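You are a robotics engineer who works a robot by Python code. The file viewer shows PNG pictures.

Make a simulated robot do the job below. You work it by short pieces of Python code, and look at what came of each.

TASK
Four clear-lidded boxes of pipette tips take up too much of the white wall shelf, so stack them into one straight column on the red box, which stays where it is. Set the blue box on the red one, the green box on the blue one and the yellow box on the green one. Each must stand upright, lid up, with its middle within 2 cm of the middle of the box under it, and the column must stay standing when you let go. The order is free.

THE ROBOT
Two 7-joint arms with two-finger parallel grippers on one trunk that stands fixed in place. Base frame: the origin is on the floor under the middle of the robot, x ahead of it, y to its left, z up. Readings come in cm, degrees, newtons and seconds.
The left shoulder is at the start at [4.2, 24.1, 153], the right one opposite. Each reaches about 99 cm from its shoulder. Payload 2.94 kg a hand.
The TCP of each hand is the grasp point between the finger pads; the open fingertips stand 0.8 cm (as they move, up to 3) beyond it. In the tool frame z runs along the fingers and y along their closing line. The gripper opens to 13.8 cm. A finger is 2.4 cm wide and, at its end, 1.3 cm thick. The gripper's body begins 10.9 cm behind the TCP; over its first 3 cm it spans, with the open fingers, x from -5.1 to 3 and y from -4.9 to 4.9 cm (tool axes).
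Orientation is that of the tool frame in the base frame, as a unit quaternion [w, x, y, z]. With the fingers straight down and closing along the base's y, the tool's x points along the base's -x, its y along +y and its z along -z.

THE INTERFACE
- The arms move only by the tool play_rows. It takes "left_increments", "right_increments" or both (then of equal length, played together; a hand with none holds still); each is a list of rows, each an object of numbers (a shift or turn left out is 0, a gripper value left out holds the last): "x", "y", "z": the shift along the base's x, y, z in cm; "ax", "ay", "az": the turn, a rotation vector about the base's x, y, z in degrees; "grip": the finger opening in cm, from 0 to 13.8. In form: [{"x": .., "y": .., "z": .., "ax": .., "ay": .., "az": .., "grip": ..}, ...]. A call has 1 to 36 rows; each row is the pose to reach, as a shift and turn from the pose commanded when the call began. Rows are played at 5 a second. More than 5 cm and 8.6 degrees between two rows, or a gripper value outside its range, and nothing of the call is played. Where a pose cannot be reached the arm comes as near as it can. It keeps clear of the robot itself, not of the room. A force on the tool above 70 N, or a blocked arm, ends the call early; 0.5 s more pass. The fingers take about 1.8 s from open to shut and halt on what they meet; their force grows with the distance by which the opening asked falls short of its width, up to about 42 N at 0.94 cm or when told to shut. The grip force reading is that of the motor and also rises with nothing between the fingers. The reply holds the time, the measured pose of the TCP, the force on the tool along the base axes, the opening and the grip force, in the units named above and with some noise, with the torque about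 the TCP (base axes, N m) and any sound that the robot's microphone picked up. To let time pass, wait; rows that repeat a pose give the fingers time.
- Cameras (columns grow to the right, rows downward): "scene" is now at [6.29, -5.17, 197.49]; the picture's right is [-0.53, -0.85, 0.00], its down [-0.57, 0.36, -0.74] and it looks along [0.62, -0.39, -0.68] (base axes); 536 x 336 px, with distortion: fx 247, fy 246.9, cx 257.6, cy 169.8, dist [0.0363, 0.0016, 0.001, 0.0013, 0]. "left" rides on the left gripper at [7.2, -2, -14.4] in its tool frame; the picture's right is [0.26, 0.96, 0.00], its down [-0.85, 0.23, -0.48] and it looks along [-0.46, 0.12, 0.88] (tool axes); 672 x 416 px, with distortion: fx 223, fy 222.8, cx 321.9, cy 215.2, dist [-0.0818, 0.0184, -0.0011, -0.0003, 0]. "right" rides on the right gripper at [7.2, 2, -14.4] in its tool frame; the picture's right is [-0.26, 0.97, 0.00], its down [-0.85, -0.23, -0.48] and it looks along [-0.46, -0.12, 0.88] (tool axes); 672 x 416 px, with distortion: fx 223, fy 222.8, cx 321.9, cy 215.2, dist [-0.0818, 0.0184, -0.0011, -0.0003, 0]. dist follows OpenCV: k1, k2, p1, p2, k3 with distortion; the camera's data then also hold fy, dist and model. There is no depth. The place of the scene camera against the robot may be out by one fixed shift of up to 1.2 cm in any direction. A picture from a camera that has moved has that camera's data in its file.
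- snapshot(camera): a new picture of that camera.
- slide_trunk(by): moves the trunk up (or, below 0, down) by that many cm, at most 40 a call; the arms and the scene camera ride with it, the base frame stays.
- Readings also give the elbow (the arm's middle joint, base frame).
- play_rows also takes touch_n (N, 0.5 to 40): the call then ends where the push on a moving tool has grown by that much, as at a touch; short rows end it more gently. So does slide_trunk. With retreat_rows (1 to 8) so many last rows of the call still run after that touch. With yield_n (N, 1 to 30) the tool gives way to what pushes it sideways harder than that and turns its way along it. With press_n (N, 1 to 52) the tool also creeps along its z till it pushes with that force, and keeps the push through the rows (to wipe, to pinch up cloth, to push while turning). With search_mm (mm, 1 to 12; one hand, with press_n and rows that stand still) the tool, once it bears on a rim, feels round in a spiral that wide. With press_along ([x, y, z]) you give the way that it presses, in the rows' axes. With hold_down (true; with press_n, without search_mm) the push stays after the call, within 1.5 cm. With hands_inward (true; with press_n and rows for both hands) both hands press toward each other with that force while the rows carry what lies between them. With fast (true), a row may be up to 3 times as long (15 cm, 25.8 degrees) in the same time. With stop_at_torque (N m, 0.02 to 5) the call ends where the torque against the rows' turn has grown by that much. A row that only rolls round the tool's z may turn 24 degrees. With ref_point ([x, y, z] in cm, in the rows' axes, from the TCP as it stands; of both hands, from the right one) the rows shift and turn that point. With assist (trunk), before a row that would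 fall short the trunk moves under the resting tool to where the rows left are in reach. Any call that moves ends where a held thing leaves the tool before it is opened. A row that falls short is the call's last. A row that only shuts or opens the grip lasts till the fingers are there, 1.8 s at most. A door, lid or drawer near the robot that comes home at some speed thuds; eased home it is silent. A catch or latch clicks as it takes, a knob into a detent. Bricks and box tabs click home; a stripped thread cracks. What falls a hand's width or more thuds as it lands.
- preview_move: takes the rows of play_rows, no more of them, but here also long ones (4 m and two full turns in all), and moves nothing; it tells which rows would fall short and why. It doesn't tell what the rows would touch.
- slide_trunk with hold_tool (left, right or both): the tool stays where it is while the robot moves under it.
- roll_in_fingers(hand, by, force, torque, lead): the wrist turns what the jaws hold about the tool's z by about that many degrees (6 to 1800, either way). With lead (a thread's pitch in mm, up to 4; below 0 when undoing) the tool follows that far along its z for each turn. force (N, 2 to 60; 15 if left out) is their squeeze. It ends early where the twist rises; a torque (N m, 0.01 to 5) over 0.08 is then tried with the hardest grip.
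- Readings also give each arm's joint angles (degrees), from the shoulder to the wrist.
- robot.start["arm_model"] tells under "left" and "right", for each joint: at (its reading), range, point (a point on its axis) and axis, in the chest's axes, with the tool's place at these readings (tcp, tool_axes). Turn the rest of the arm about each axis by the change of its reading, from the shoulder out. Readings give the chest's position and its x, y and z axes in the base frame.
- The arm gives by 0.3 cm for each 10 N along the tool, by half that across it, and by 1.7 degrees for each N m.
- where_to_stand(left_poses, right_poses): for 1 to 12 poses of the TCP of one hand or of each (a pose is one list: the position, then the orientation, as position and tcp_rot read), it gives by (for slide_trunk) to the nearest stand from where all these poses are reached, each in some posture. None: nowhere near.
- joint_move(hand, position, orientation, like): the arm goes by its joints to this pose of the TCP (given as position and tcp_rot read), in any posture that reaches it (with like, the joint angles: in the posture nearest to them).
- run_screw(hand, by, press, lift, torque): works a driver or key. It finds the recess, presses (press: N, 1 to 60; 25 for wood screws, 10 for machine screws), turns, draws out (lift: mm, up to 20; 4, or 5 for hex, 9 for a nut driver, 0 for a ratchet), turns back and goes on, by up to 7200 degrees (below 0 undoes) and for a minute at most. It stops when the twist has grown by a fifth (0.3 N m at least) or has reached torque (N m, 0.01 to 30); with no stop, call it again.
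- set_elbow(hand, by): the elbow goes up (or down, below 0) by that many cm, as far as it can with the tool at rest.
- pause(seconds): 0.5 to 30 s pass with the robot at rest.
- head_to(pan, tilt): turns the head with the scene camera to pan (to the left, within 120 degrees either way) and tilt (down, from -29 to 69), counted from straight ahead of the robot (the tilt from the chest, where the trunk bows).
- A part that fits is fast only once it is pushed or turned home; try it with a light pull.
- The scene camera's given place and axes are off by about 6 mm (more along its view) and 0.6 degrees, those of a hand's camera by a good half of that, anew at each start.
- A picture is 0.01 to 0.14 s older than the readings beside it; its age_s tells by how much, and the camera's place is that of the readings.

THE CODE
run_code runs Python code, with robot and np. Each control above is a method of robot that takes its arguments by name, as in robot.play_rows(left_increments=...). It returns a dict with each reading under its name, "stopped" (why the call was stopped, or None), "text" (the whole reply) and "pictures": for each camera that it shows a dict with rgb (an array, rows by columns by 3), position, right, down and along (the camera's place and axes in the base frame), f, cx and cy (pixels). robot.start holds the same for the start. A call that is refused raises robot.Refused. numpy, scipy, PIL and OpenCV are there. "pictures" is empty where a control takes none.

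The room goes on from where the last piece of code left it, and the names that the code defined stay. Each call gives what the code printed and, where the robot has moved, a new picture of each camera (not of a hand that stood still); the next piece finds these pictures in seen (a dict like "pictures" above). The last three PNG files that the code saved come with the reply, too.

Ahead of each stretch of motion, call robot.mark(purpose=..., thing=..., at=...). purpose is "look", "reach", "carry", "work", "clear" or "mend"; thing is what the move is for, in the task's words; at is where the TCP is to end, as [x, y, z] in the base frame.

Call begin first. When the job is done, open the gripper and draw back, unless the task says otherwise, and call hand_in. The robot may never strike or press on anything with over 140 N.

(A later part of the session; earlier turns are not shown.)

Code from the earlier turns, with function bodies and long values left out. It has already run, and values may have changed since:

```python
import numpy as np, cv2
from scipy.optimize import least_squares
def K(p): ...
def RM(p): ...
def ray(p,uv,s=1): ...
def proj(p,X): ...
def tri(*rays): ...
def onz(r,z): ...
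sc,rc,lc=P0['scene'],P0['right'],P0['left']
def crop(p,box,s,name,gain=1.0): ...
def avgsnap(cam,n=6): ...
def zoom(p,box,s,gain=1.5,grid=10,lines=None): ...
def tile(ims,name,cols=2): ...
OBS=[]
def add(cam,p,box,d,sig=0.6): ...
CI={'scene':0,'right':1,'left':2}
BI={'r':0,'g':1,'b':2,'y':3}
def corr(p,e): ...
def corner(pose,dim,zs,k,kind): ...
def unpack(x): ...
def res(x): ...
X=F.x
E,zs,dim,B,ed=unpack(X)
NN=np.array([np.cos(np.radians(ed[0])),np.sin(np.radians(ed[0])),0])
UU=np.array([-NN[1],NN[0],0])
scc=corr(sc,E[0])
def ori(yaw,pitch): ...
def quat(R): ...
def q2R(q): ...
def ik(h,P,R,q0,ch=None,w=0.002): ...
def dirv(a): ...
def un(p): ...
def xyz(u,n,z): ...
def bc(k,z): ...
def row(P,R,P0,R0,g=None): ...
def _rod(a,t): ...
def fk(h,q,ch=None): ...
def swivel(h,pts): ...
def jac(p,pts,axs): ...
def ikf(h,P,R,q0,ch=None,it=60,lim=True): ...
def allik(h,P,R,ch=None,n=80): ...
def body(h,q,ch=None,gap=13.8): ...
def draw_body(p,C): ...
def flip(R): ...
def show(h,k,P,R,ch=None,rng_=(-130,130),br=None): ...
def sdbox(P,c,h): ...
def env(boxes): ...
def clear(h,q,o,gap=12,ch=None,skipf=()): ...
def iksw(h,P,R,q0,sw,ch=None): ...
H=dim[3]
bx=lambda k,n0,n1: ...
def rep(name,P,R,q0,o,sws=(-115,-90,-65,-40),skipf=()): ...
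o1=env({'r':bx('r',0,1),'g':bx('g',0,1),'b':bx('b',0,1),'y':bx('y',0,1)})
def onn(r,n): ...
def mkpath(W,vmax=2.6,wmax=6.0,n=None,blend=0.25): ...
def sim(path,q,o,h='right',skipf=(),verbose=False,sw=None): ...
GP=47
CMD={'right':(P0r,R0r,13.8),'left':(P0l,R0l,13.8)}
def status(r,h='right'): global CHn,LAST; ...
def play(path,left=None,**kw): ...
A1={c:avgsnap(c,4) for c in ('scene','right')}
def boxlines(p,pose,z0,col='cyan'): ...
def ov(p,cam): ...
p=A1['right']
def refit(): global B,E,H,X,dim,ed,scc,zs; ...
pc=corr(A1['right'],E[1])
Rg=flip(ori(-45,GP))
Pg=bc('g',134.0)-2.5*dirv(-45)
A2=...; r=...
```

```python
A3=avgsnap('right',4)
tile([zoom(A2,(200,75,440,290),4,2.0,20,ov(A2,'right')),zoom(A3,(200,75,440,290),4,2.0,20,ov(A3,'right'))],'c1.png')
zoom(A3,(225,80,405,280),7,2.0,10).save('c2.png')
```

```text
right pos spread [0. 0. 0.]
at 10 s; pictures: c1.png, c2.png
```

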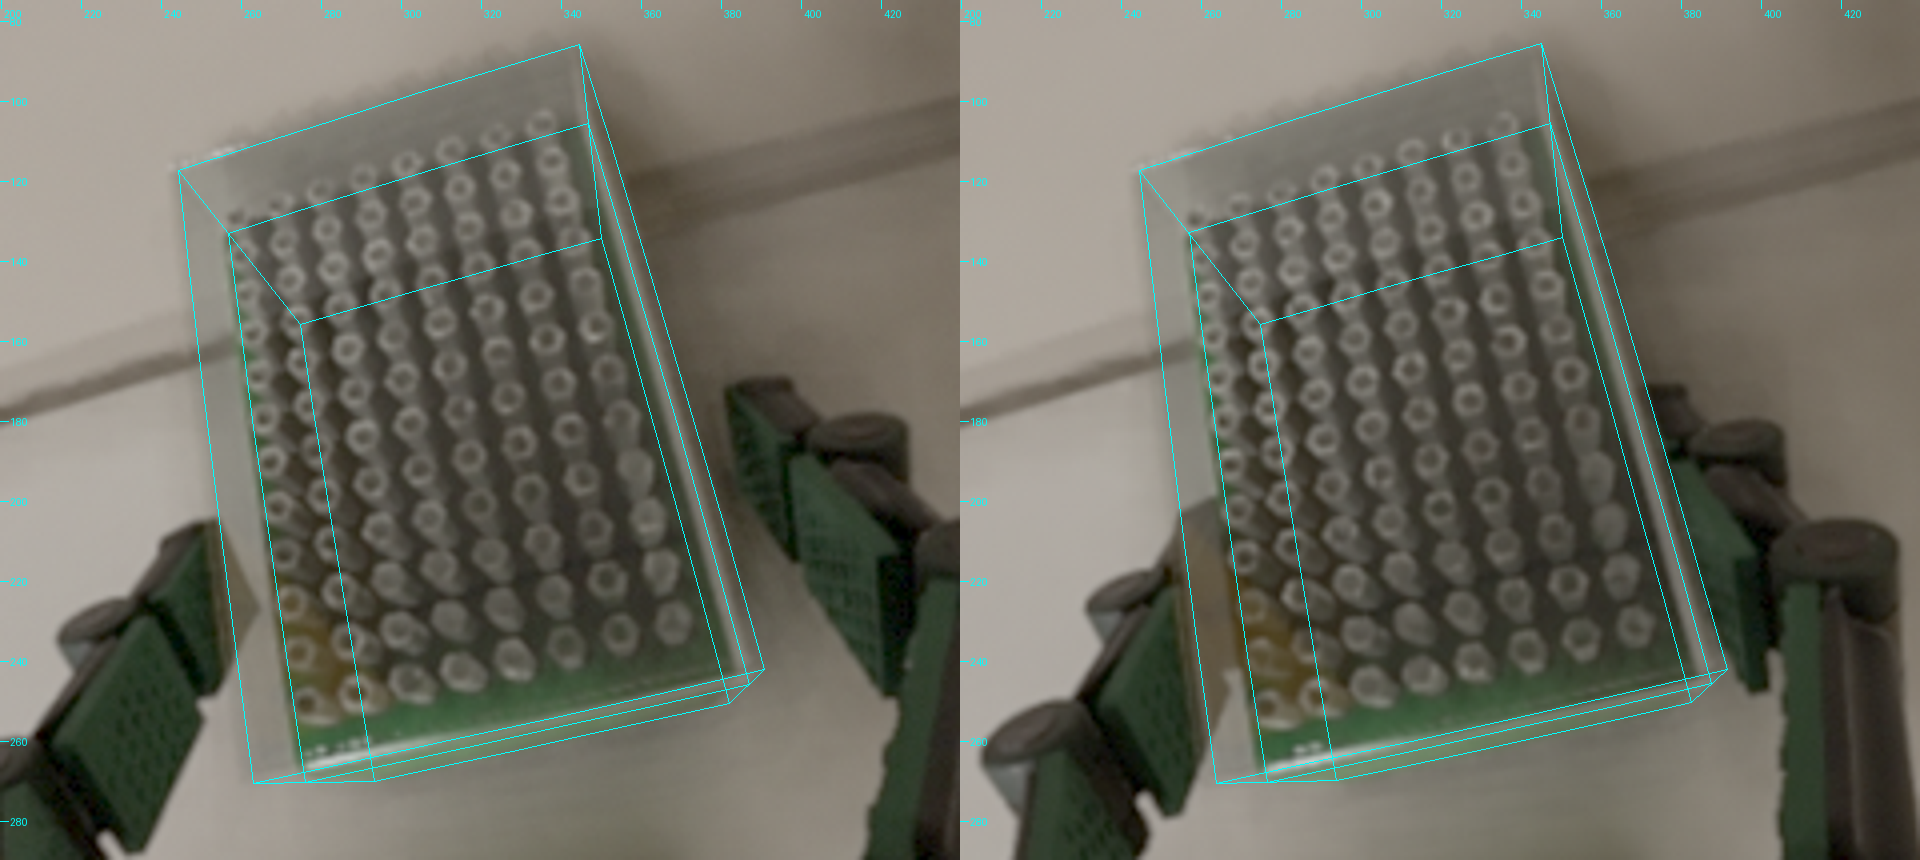

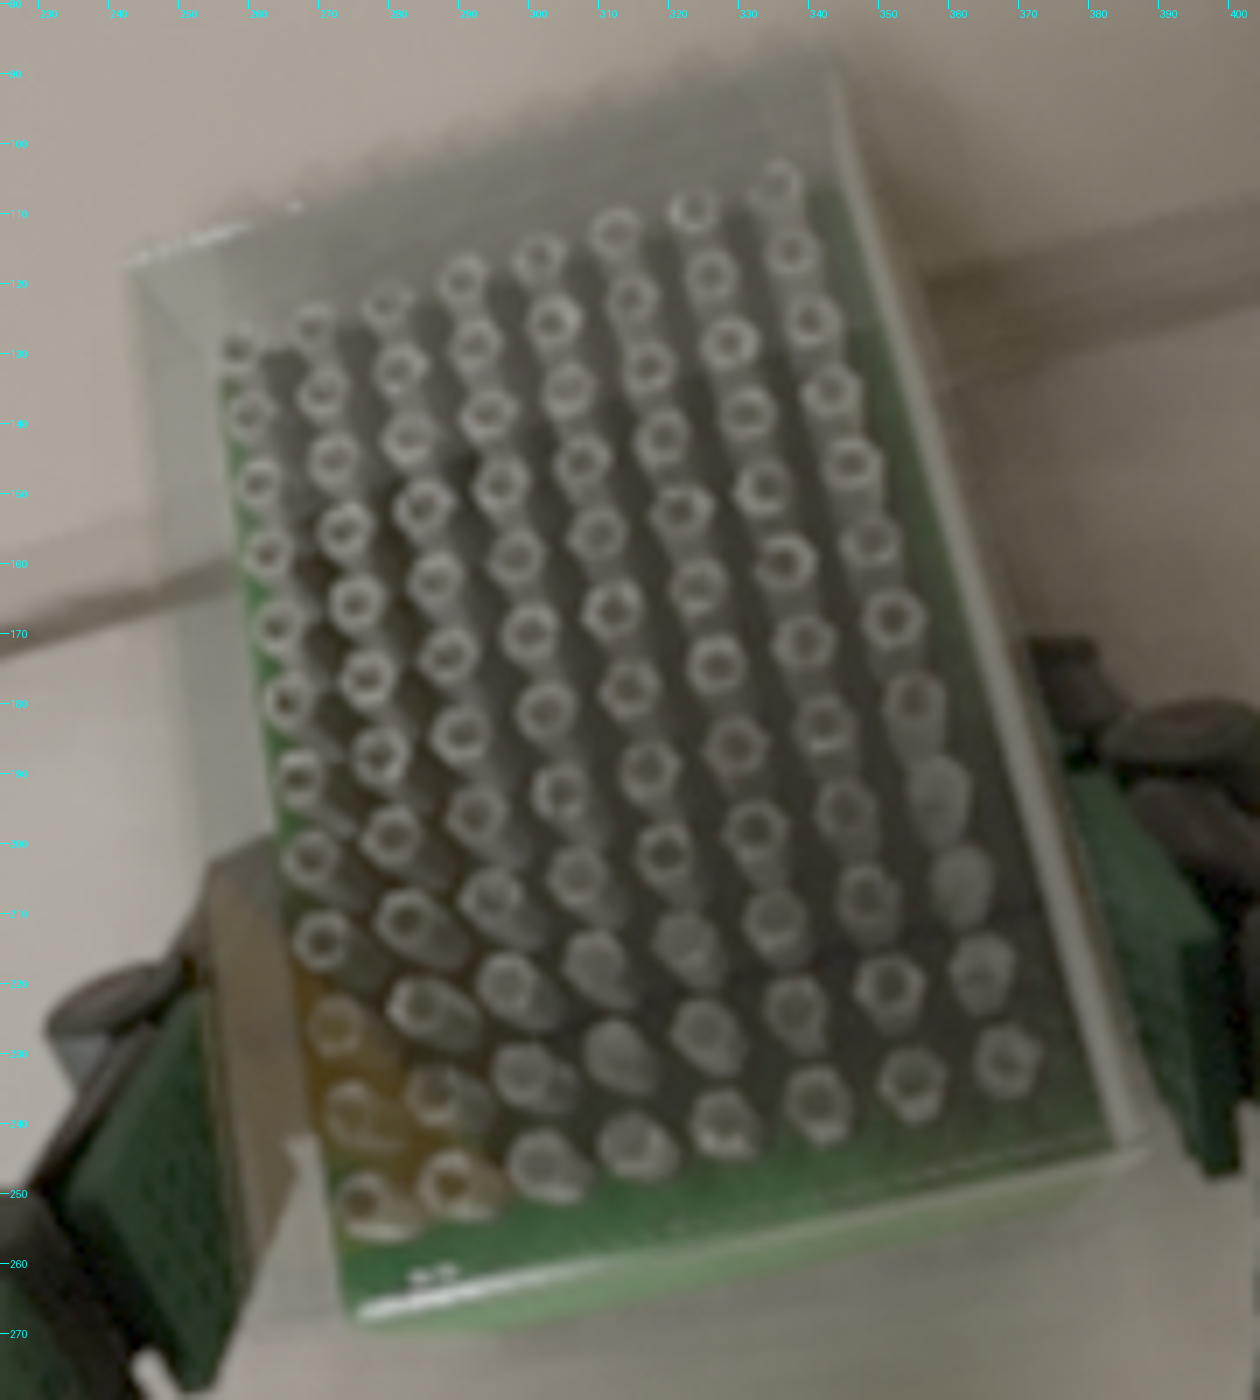

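```python
pc=corr(A3,E[1])
for z in (134.5,135,135.5):
    T=[onz(ray(pc,u),z) for u in [(258.7,129.6),(335.3,106),(276.3,251.5),(368.3,231.3)]]
    print(z,'pitch',np.linalg.norm(T[0]-T[1])/7,np.linalg.norm(T[2]-T[3])/7,np.linalg.norm(T[0]-T[2])/11,'mid',un(np.mean(T,0)))
Pgb=bc('b',134.0+H)-2.5*dirv(-45)
W2=[CMD['right'],(Pg+[0,0,3]-0.5*NN,Rg,7),(xyz(19,82.5,138.5),Rg,7),(xyz(30,77.8,142.3),Rg,7),(Pgb+[0,0,1.6],Rg,7)]
p2=mkpath(W2,vmax=2.4,blend=0.5)
qn=lambda:np.array(LAST['right_joint angles'])
def prev(path): return robot.preview_move(right_increments=[row(P,R,CMD['right'][0],CMD['right'][1],g) for P,R,g in path])['text']
sim(p2,qn(),env({'r':bx('r',0,1),'b':bx('b',0,1)}),sw=(-90,-90));pv=prev(p2);print(pv)
print(np.array([un(p[0]) for p in p2]).round(1).tolist())
if pv.startswith('every'):
    robot.mark(purpose='carry',thing='green box',at=list(map(float,Pgb)))
    r=play(p2+[p2[-1]]*2)
    print(clear('right',qn(),o1,8.4,CHn))
```

```text
134.5 pitch 0.9677523115819712 0.9576278223210808 0.960867537382573 mid [  0.23  88.46 134.5 ]
135 pitch 0.9362526170049242 0.926457673140775 0.9295919376301197 mid [  0.15  88.21 135.  ]
135.5 pitch 0.9047529224278797 0.89528752396047 0.8983163378776666 mid [  0.08  87.96 135.5 ]
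 rows 24 end q [106. -11. 105.  54.  73.  60.  25.] sw -90 {'shelf': (3.0, 'f1', 0), 'upper': (2.9, 'wr', 22), 'binders': (5.6, 'wr', 22), 'r': (2.4, 'b1', 0), 'b': (4.4, 'f1', 22)}
every row is in reach
[[-0.1, 85.3, 134.2], [-0.0, 85.1, 135.3], [0.8, 84.8, 136.7], [2.6, 84.5, 137.2], [4.9, 84.2, 137.4], [7.2, 83.9, 137.6], [9.5, 83.7, 137.8], [11.7, 83.4, 137.9], [14.0, 83.1, 138.1], [16.3, 82.8, 138.3], [18.5, 82.4, 138.6], [20.6, 81.8, 139.1], [22.6, 80.9, 139.8], [24.7, 80.1, 140.5], [26.7, 79.2, 141.1], [28.7, 78.4, 141.8], [30.8, 77.9, 142.2], [33.1, 77.6, 142.2], [35.4, 77.5, 142.2], [37.7, 77.4, 142.1], [40.0, 77.3, 142.0], [42.1, 77.2, 142.0], [43.2, 77.1, 142.0], [43.4, 77.1, 142.0]]
stopped: None | t 15.7 P [ 85.11 -23.92 141.96] un [ 43.41  77.02 141.96] err [-0.02  0.07  0.  ] [ 0.09 -0.18  0.33]
 q [104.3 -12.3 100.8  55.6  76.9  61.1  24.4] sw -85 elbow [ 21.72  31.39 156.16] F [0.2, 0.5, -0.3] T [0.0, 0.01, -0.01] gap 8.4 41.9 chest [  0.23   0.03 150.86]
  ["right joints allow a turn about the tool's z of: [140.0, -210.0]"]
{'shelf': (11.0, 'f-1'), 'upper': (2.8, 'wr'), 'binders': (5.5, 'wr'), 'carton': (15.0, 'k-1'), 'wall': (16.2, 'f-1'), 'side': (42.6, 'upper'), 'r': (26.6, 'f1'), 'g': (34.5, 'f1'), 'b': (4.7, 'f1'), 'y': (46.6, 'upper')}
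at 16 s; pictures: scene, right
```

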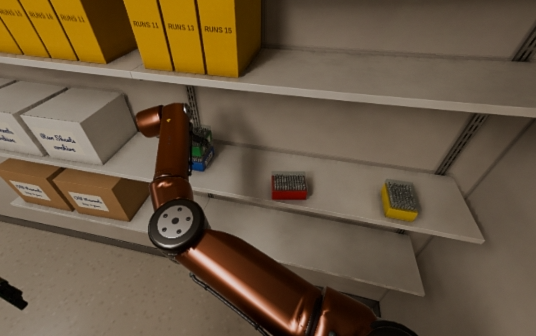

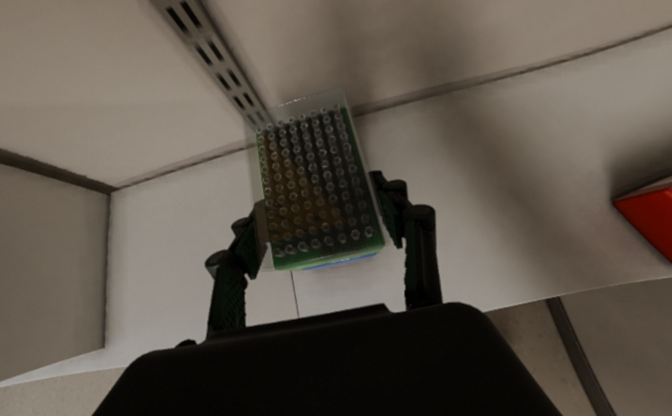

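```python
A4={c:avgsnap(c,4) for c in ('scene','right')}
pr=corr(A4['right'],E[1]);ps=corr(A4['scene'],E[0])
tile([zoom(A4['right'],(240,200,400,300),6,2.0,10),zoom(A4['right'],(240,200,400,300),6,2.0,10,boxlines(pr,B[2],zs,'red')),
      zoom(A4['scene'],(160,120,240,180),10,1.5,10),zoom(A4['scene'],(160,120,240,180),10,1.5,10,boxlines(ps,B[2],zs,'red')+boxlines(ps,B[2],zs+H+1.6,'cyan'))],'c1.png')
```

```text
scene pos spread [0. 0. 0.]
right pos spread [0. 0. 0.]
at 16 s; pictures: c1.png
```

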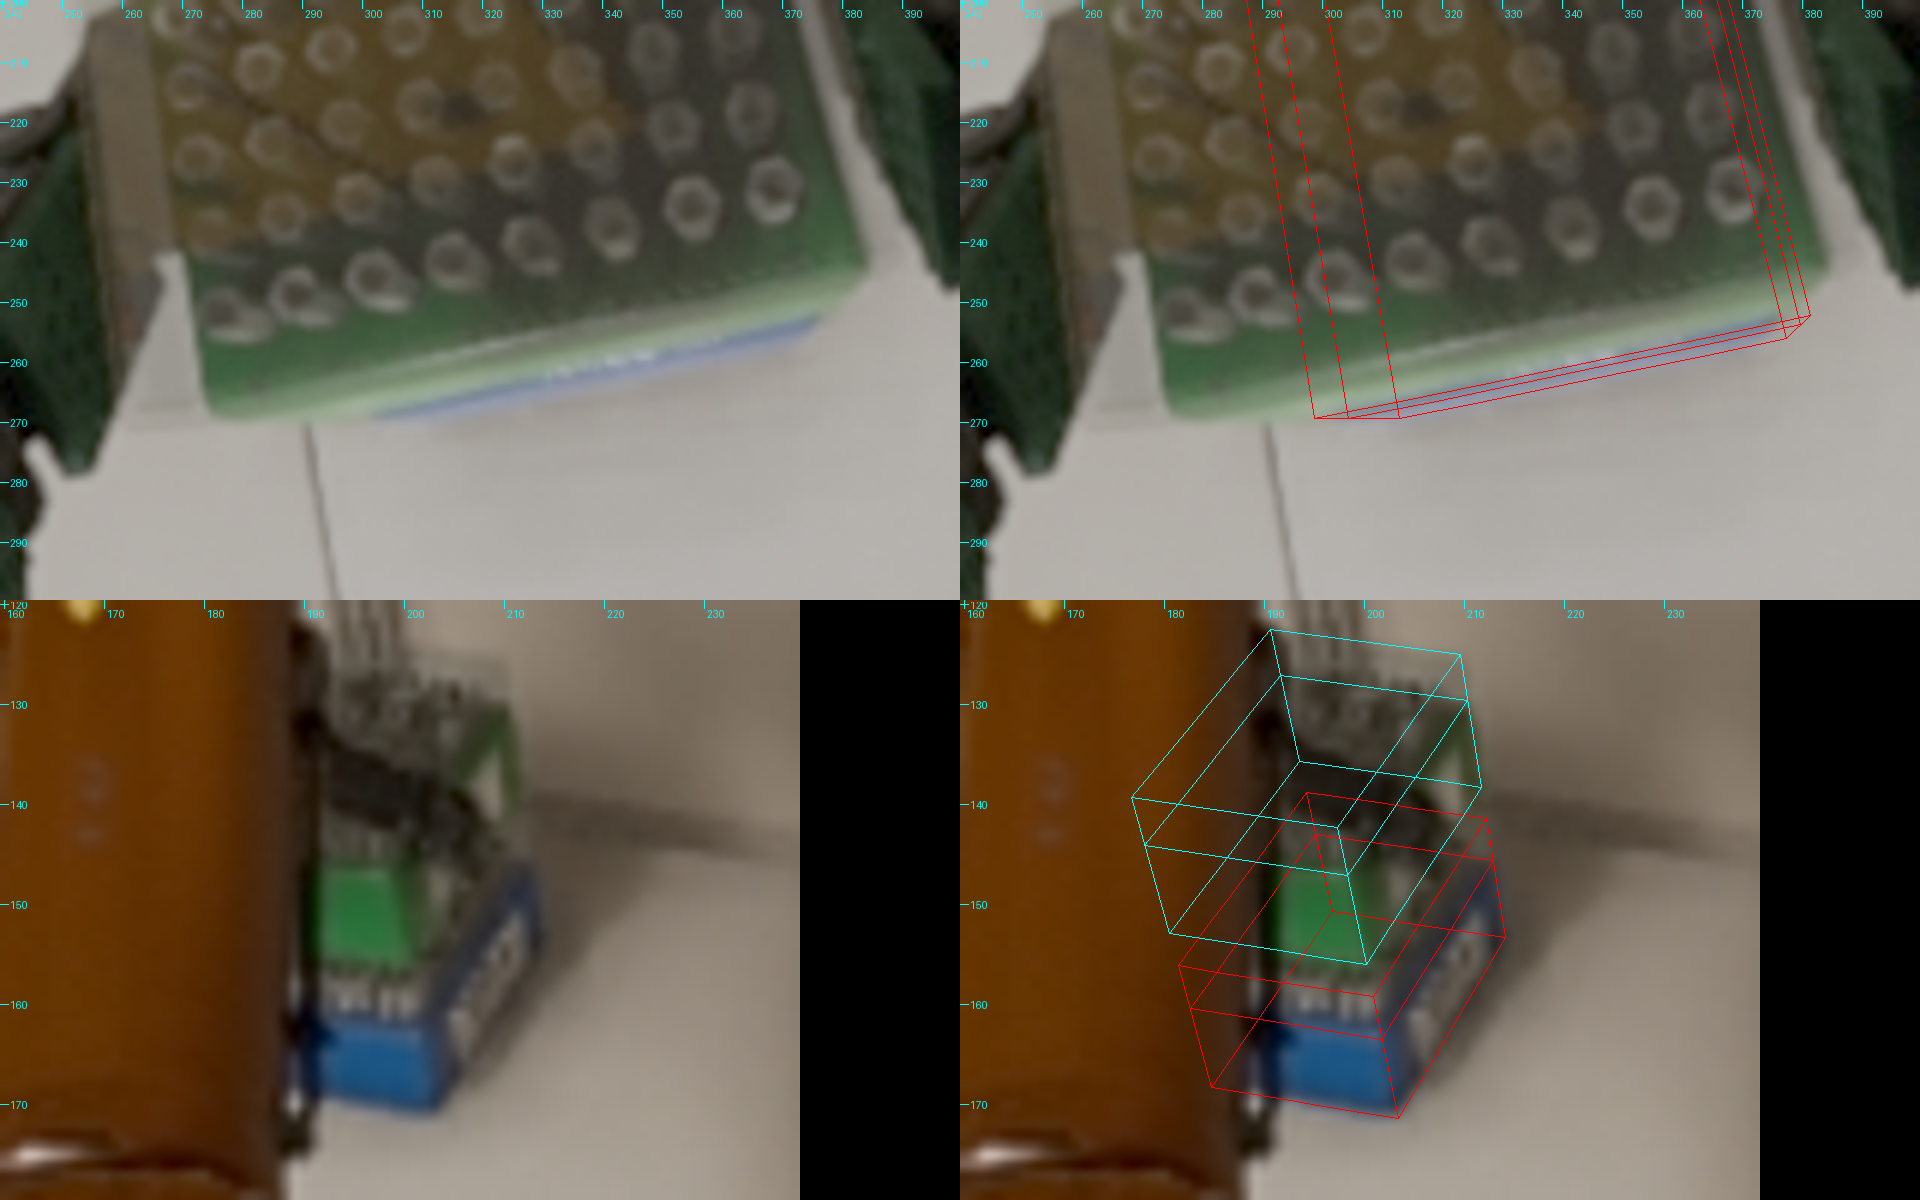

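```python
def lower(dxy,depth,step=0.25,tn=3,fast=1.0):
    P,R,g=CMD['right'];zz=[fast/2,fast]+list(np.arange(fast+step,depth+1e-6,step))
    path=[(P+np.array(dxy)*min(1,(i+1)/2)-[0,0,z],R,g) for i,z in enumerate(zz)]
    return play(path,touch_n=tn)
r=lower(0.15*UU,2.8,fast=0.8)
```

```text
stopped: stopped in row 7 (right hand): the force on the tool changed by as much as was asked; the commanded pose now lies on the row's line, as far along as the tool got | t 17.6 P [ 85.34 -23.77 140.71] un [ 43.67  77.07 140.71] err [0.1  0.12 1.55] [0.05 0.07 0.02]
 q [103.3 -12.5 100.8  55.3  77.1  60.4  24.9] sw -85 elbow [ 21.81  31.34 155.44] F [-0.6, -0.3, -1.8] T [0.01, 0.02, 0.0] gap 8.4 42.2 chest [  0.25   0.01 150.85]
  ["right joints allow a turn about the tool's z of: [140.0, -210.0]", "stopped in row 7 (right hand): the force on the tool changed by as much as was asked; the commanded pose now lies on the row's line, as far along as the tool got"]
at 18 s; pictures: scene, right
```

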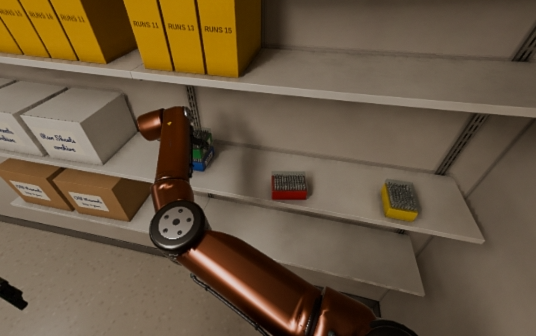

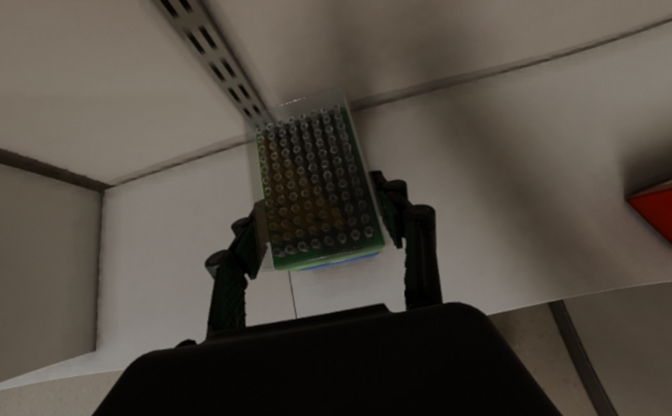

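```python
r=robot.pause(seconds=0.6);status(r)
```

```text
stopped: None | t 18.2 P [ 85.29 -23.85 140.73] un [ 43.58  77.1  140.73] err [-0.05 -0.08  0.02] [-0.02 -0.22  0.17]
 q [103.2 -12.6 100.7  55.3  77.1  60.4  25.1] sw -85 elbow [ 21.62  31.37 155.59] F [-0.7, -0.2, -1.2] T [0.04, 0.03, 0.01] gap 8.4 42.4 chest [  0.24   0.02 150.86]
  []
at 18 s; pictures: scene
```

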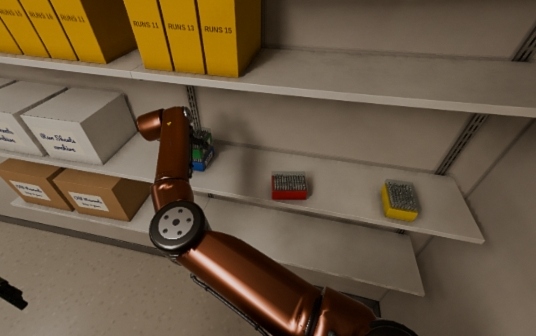

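```python
P,R,g=CMD['right'];P=np.array(LAST['right_position'])
CMD['right']=(P,Rg,7.0)
r=play([(P-[0,0,0.1],Rg,7.0)]+[(P-[0,0,0.2],Rg,7.0)]*4)
```

```text
stopped: None | t 19.6 P [ 85.28 -23.89 140.71] un [ 43.55  77.12 140.71] err [-0.01 -0.04  0.18] [-0.03 -0.02  0.14]
 q [103.2 -12.4 100.7  55.   77.1  60.5  25.1] sw -85 elbow [ 21.64  31.2  155.55] F [-0.1, -2.2, 3.3] T [0.1, 0.14, 0.0] gap 8.4 42.2 chest [  0.21   0.03 150.86]
  ["right joints allow a turn about the tool's z of: [140.0, -210.0]"]
at 20 s; pictures: scene
```

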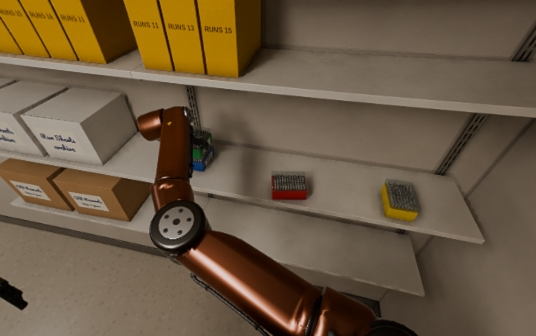

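```python
H=6.63
Pc=np.array(CMD['right'][0])+[0,0,0.2]
Bb=xyz(43.55,79.6,0)
Rb=flip(ori(-45,22));Pb=Bb+[0,0,132.9]-1.5*dirv(-45)
p3=mkpath([(Pc,Rg,11),(Pb,Rb,11)],vmax=1.6,wmax=4.5)
o2=env({'r':bx('r',0,1),'b':bx('b',0,2.07),'y':bx('y',0,1)})
sim(p3,qn(),o2,skipf='b',sw=(-85,-85));pv=prev(p3);print(pv)
if pv.startswith('every'):
    robot.mark(purpose='clear',thing='green box',at=list(map(float,Pc)))
    r=play([(Pc-[0,0,.1],Rg,11),(Pc,Rg,11),(Pc,Rg,11)])
    if r['right_finger_gap']>10.5:
        robot.mark(purpose='reach',thing='blue box',at=list(map(float,Pb)))
        r=play(p3)
```

```text
rows 9 end q [ 98. -23. 109.  62.  46.  30.  53.] sw -98 {'shelf': (1.7, 'f1', 8), 'upper': (4.3, 'wr', 0), 'binders': (6.9, 'wr', 0), 'b': (3.5, 'b2', 4)}
every row is in reach
stopped: None | t 21.6 P [ 85.34 -23.79 140.61] un [ 43.66  77.09 140.61] err [ 0.05  0.06 -0.12] [-0.03 -0.02  0.14]
 q [103.1 -12.5 100.7  55.2  77.2  60.4  25. ] sw -85 elbow [ 21.86  31.24 155.39] F [0.1, 0.2, -0.2] T [-0.01, 0.02, -0.02] gap 11.02 0.0 chest [  0.23   0.02 150.86]
  ["right joints allow a turn about the tool's z of: [140.0, -210.0]"]
stopped: None | t 24.0 P [ 85.96 -24.54 132.83] un [ 43.57  78.06 132.83] err [-0.01  0.05 -0.07] [0.01 0.07 0.01]
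 q [ 97.8 -23.3 108.8  62.2  46.   29.5  53.6] sw -98 elbow [ 22.75  25.87 149.71] F [0.3, -0.1, -0.3] T [0.0, -0.01, 0.02] gap 11.02 0.0 chest [  0.05   0.15 150.75]
  ["right joints allow a turn about the tool's z of: [120.0, -260.0]"]
at 24 s; pictures: scene, right
```

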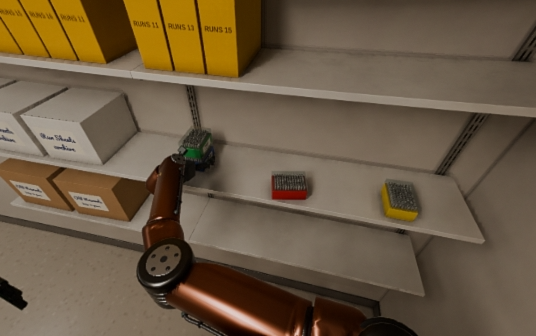

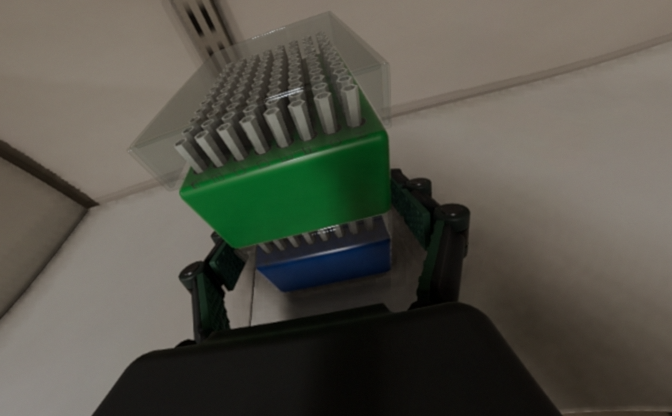

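```python
A5=avgsnap('right',4)
zoom(A5,(110,0,490,320),5,1.8,10).save('c1.png')
```

```text
right pos spread [0. 0. 0.]
at 24 s; pictures: c1.png
```

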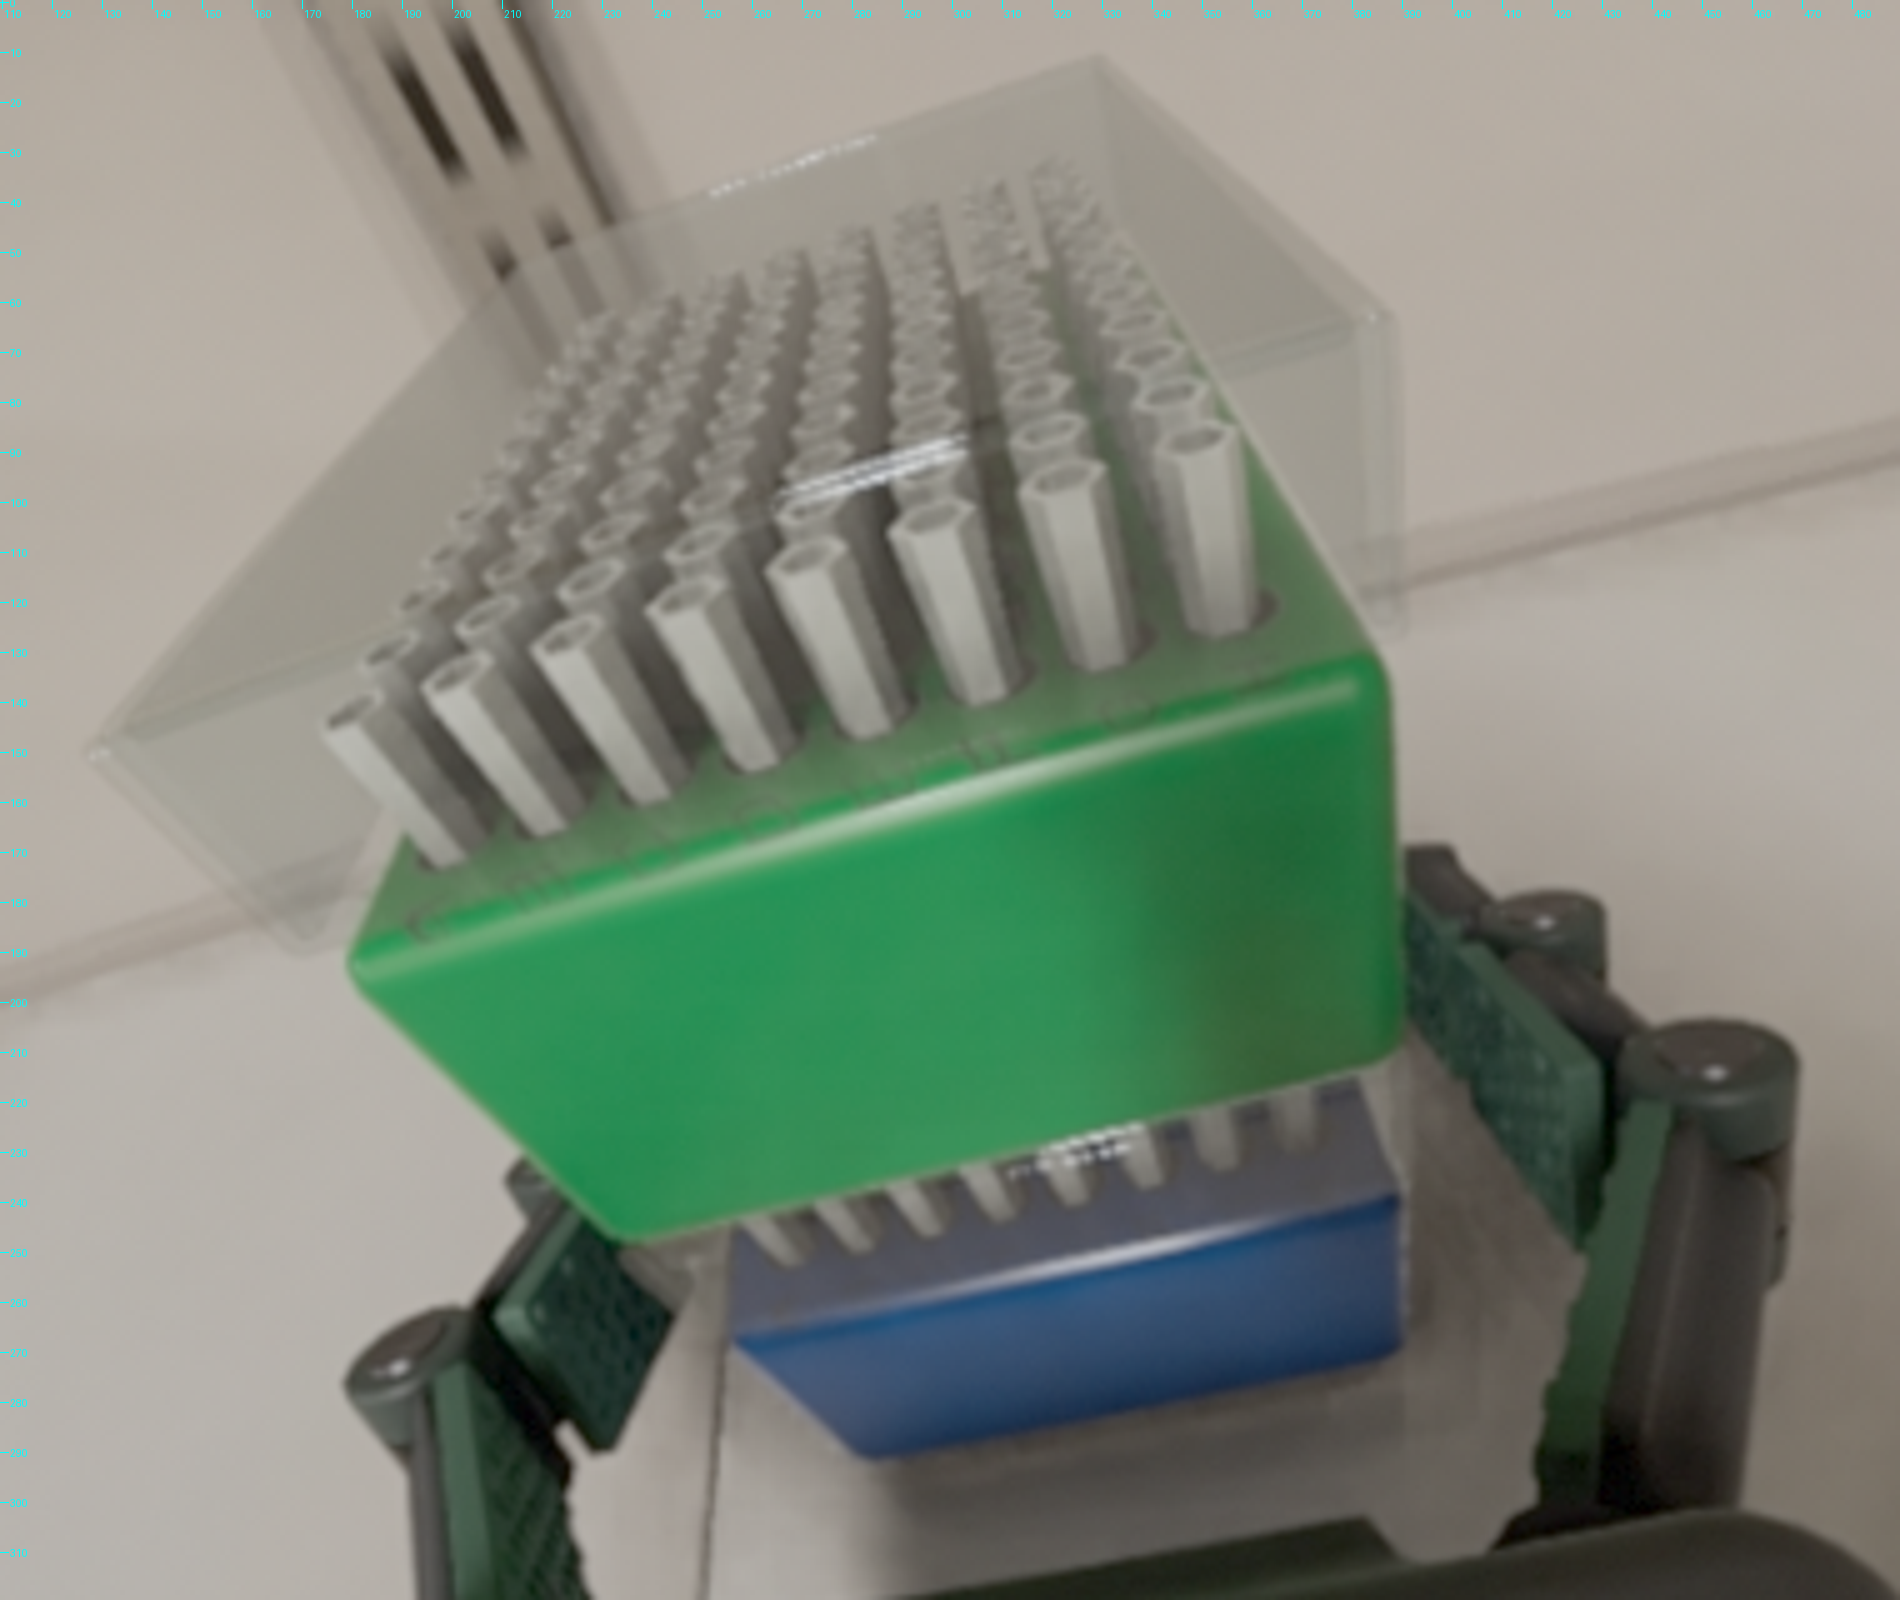

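```python
pc=corr(A5,E[1])
def fitbox(pc,d,pose0,z0,kind='o',freez=True):
    def f(x):
        r=[]
        for k,uv in d.items():
            dm=dim.copy();dm[3]=H
            if k[2]=='2':dm[:2]+=0.32
            r+=list(proj(pc,corner(x[:3],dm,x[3],k,kind))[0]-uv)
        return np.r_[r,(x[3]-z0)*(0.5 if freez else 50)]
    s=least_squares(f,np.r_[pose0,z0]);print('  un',un([*s.x[:2],s.x[3]]),'yaw',round(s.x[2],1),'res',s.fun.round(1));return s.x
xb=fitbox(pc,dict(FL0=(282,292),FR0=(390,269),FL1=(255,267),FR1=(390.5,238)),B[2],zs)
xg=fitbox(pc,dict(FL0=(232,249),FR0=(390.5,210),FL1=(178,192),FR1=(387,131),FL2=(127,150),FR2=(388,61),BR2=(329.5,10)),B[2],zs+H)
if abs(un([*xb[:2],0])[0]-43.57)<0.4:
    r=play([(Pb,Rb,7.0)]*3)
```

```text
un [ 43.64  79.82 130.03] yaw -44.7 res [-0.2 -0.4  0.5  0.5  0.2  0.3 -0.4 -0.4  0. ]
  un [ 43.73  80.02 136.33] yaw -44.1 res [ 4.7 -1.4 -2.6  0.6  3.8  2.4 -1.9  4.5 -2.7 -2.5  0.7 -2.4 -1.4 -1.  -0.1]
stopped: None | t 26.4 P [ 85.93 -24.58 132.83] un [ 43.52  78.06 132.83] err [-0.04  0.01 -0.07] [-0.17  0.04  0.06]
 q [ 97.9 -23.4 108.9  62.5  46.1  29.3  53.4] sw -98 elbow [ 22.75  25.79 149.59] F [0.3, 0.0, 0.0] T [-0.06, -0.14, 0.06] gap 8.38 41.5 chest [  0.06   0.17 150.75]
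  ["right joints allow a turn about the tool's z of: [120.0, -260.0]"]
at 26 s; pictures: scene, right
```

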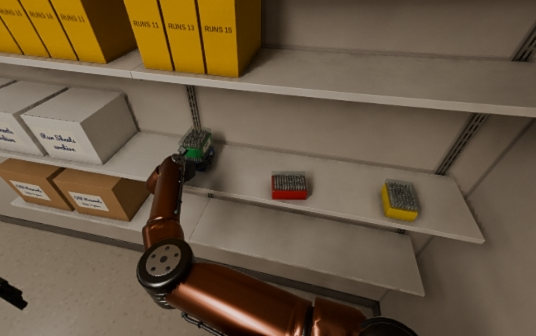

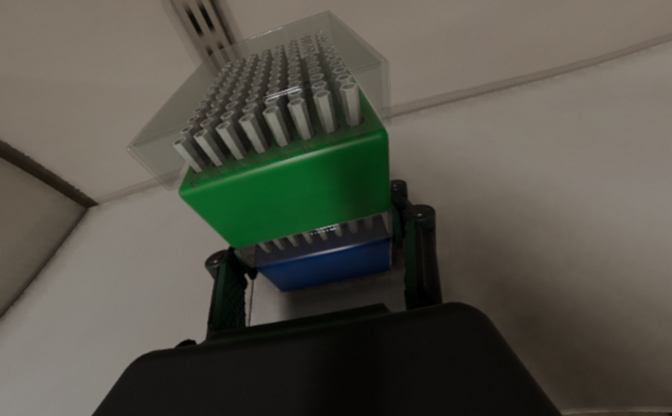

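```python
YR=B[0,2]-180;Rb2=flip(ori(YR,22));Pb2=bc('r',132.9+H)-1.75*dirv(YR)
W3=[CMD['right'],(Pb+[0,0,3.5],Rb,7),(xyz(27,74,141.5),flip(ori(-88,22)),7),(Pb2+[0,0,1.7],Rb2,7)]
p4=mkpath(W3,vmax=1.8,wmax=3.8,blend=0.5)
sim(p4,qn(),env({'r':bx('r',0,1)}),sw=(-98,-85));pv=prev(p4);print(pv)
print(np.array([un(p[0]) for p in p4]).round(1).tolist())
print('max tilt',max(np.degrees(np.arccos(np.clip((R@Rb.T)[2,2],-1,1))) for P,R,g in p4))
if pv.startswith('every'):
    robot.mark(purpose='carry',thing='blue box with the green box on it',at=list(map(float,Pb2)))
    r=play(p4+[p4[-1]]*2)
    print(clear('right',qn(),o1,8.4,CHn))
```

```text
rows 28 end q [ 96. -16.  94.  77.  32.  85.  75.] sw -85 {'shelf': (1.9, 'f-1', 0), 'r': (3.4, 'f1', 25)}
every row is in reach
[[43.5, 78.1, 133.1], [43.5, 78.1, 133.9], [43.2, 78.0, 135.3], [42.5, 77.8, 136.4], [41.3, 77.5, 137.1], [39.9, 77.2, 137.5], [38.4, 76.8, 138.0], [37.0, 76.5, 138.4], [35.5, 76.1, 138.9], [34.1, 75.8, 139.3], [32.6, 75.4, 139.8], [31.2, 75.0, 140.2], [29.8, 74.7, 140.6], [28.3, 74.3, 141.0], [26.7, 74.0, 141.3], [25.1, 73.7, 141.4], [23.3, 73.4, 141.4], [21.6, 73.1, 141.4], [19.8, 72.8, 141.4], [18.1, 72.5, 141.4], [16.3, 72.2, 141.4], [14.6, 71.9, 141.3], [12.8, 71.6, 141.3], [11.1, 71.3, 141.3], [9.3, 71.0, 141.3], [7.8, 70.8, 141.2], [6.9, 70.6, 141.2], [6.8, 70.6, 141.2]]
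max tilt 8.537736462515939e-07
stopped: None | t 33.1 P [ 54.57 -45.38 141.18] un [  6.62  70.66 141.18] err [-0.05 -0.13 -0.05] [-0.14 -0.04  0.17]
 q [ 99.6 -15.5 101.4  76.1  26.8  83.2  79.2] sw -92 elbow [ 22.1   30.59 152.56] F [-0.1, 0.2, -2.0] T [0.01, -0.05, 0.01] gap 8.38 41.2 chest [  0.12   0.05 150.61]
  ["right joints allow a turn about the tool's z of: [110.0, -270.0]"]
{'shelf': (10.1, 'f-1'), 'upper': (8.0, 'wr'), 'binders': (10.2, 'wr'), 'carton': (29.9, 'wr'), 'wall': (17.9, 'f-1'), 'side': (42.5, 'upper'), 'r': (3.8, 'f1'), 'g': (8.2, 'f-1'), 'b': (14.2, 'wr'), 'y': (32.7, 'f1')}
at 33 s; pictures: scene, right
```

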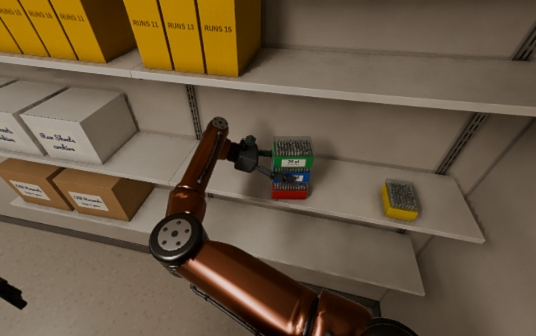

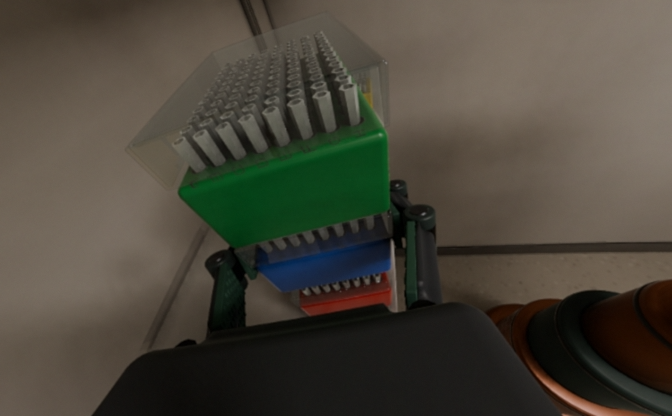

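```python
A6={c:avgsnap(c,4) for c in ('scene','right')}
pr=corr(A6['right'],E[1]);ps=corr(A6['scene'],E[0])
Lr=lambda p:boxlines(p,B[0],zs,'yellow')+boxlines(p,B[0],zs+H+1.7,'cyan')
tile([zoom(A6['right'],(240,220,410,325),5,2.0,10),zoom(A6['right'],(240,220,410,325),5,2.0,10,Lr(pr)),
      zoom(A6['scene'],(245,128,335,205),9,1.5,10),zoom(A6['scene'],(245,128,335,205),9,1.5,10,Lr(ps)+boxlines(ps,B[0],zs+2*H+1.7,'magenta'))],'c1.png')
```

```text
scene pos spread [0. 0. 0.]
right pos spread [0. 0. 0.]
at 33 s; pictures: c1.png
```

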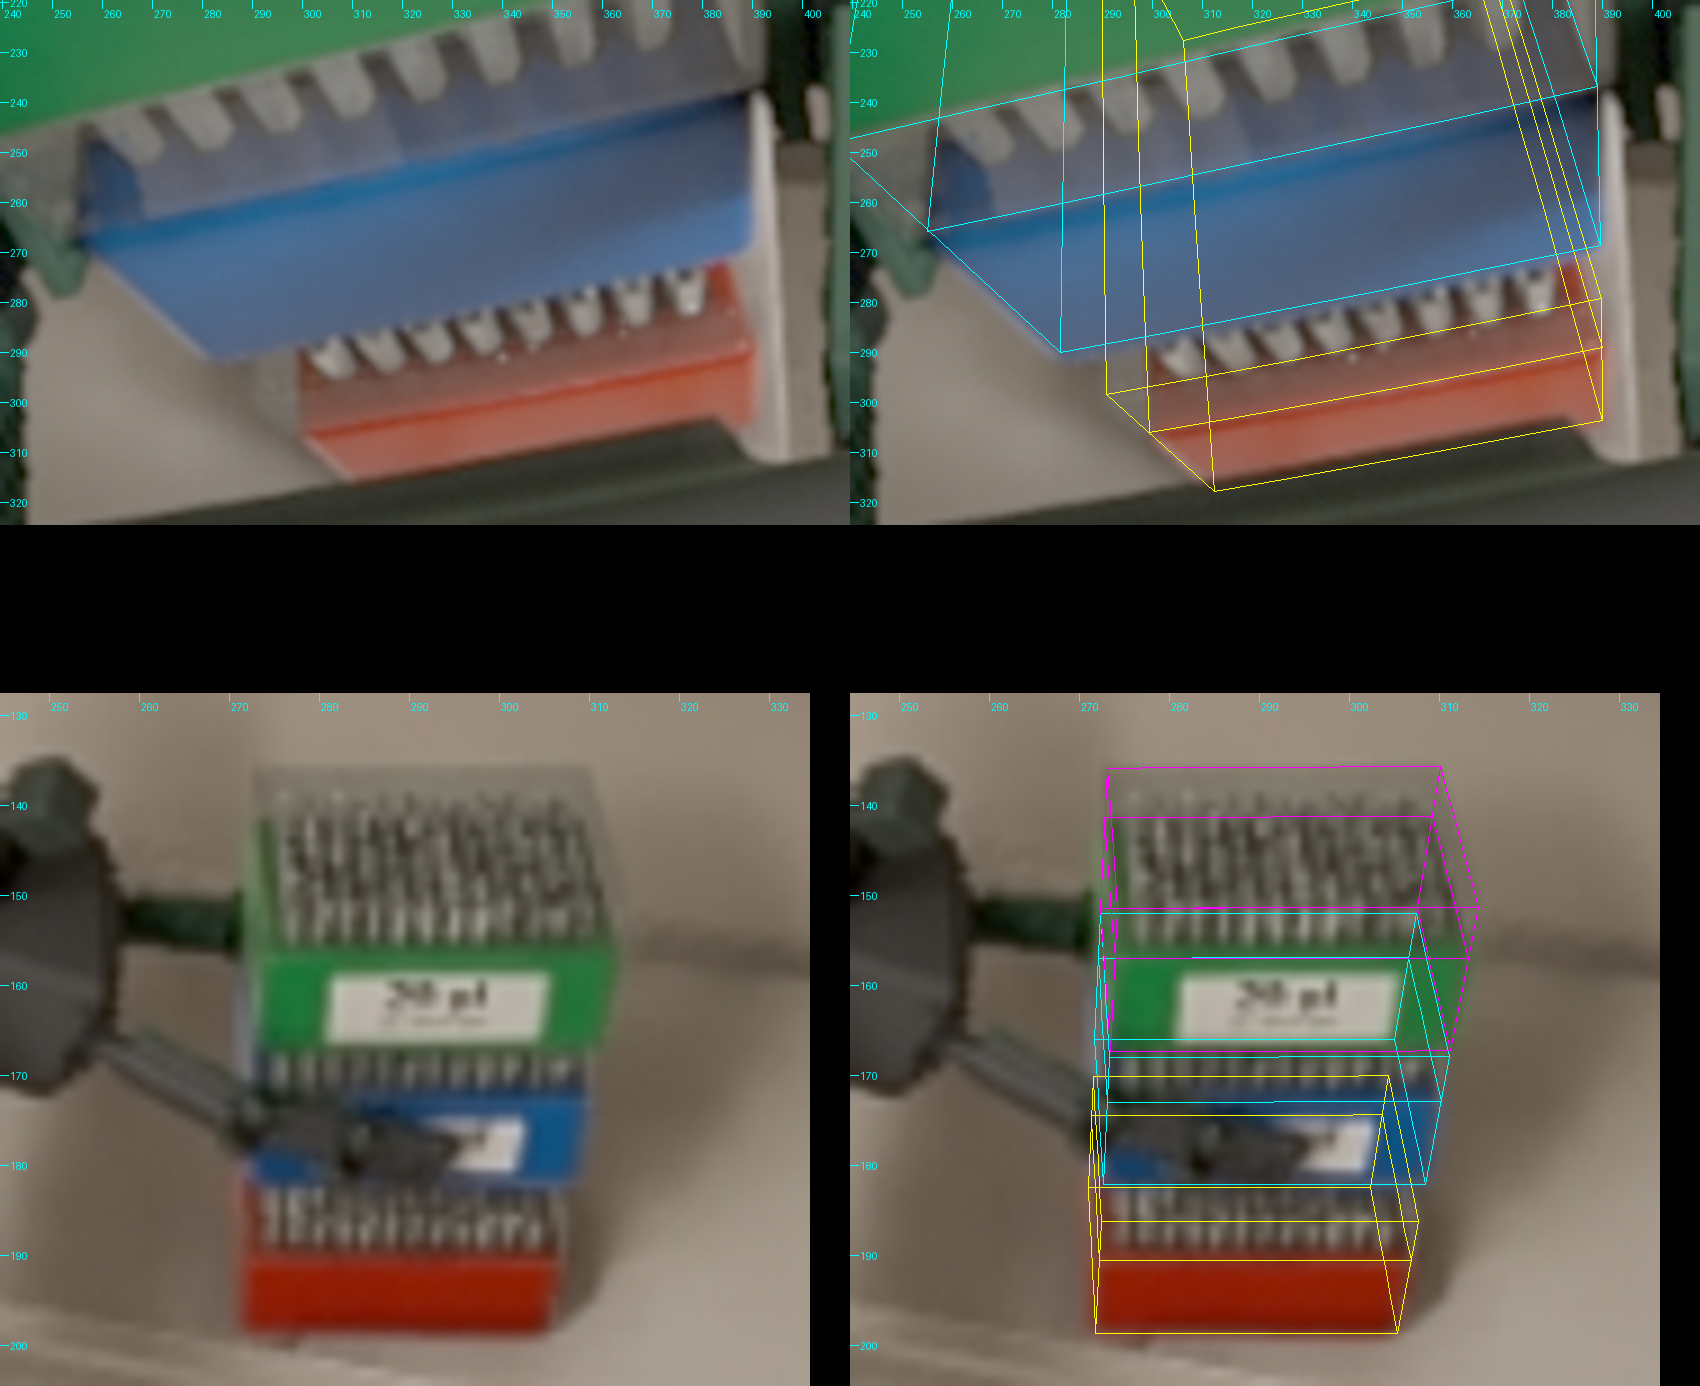

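```python
r=lower([0,0,0],2.8,step=0.2,fast=1.0)
```

```text
stopped: stopped in row 8 (right hand): the force on the tool changed by as much as was asked; the commanded pose now lies on the row's line, as far along as the tool got | t 35.3 P [ 54.49 -45.27 139.43] un [  6.65  70.53 139.43] err [-0.13 -0.02  1.  ] [-0.05  0.12  0.16]
 q [ 98.  -15.9 101.3  75.9  27.7  83.1  80.2] sw -92 elbow [ 21.79  30.35 151.45] F [-0.1, -1.4, -1.4] T [-0.01, -0.03, 0.02] gap 8.38 41.4 chest [  0.12   0.05 150.61]
  ["right joints allow a turn about the tool's z of: [110.0, -280.0]", "stopped in row 8 (right hand): the force on the tool changed by as much as was asked; the commanded pose now lies on the row's line, as far along as the tool got"]
at 35 s; pictures: scene, right
```

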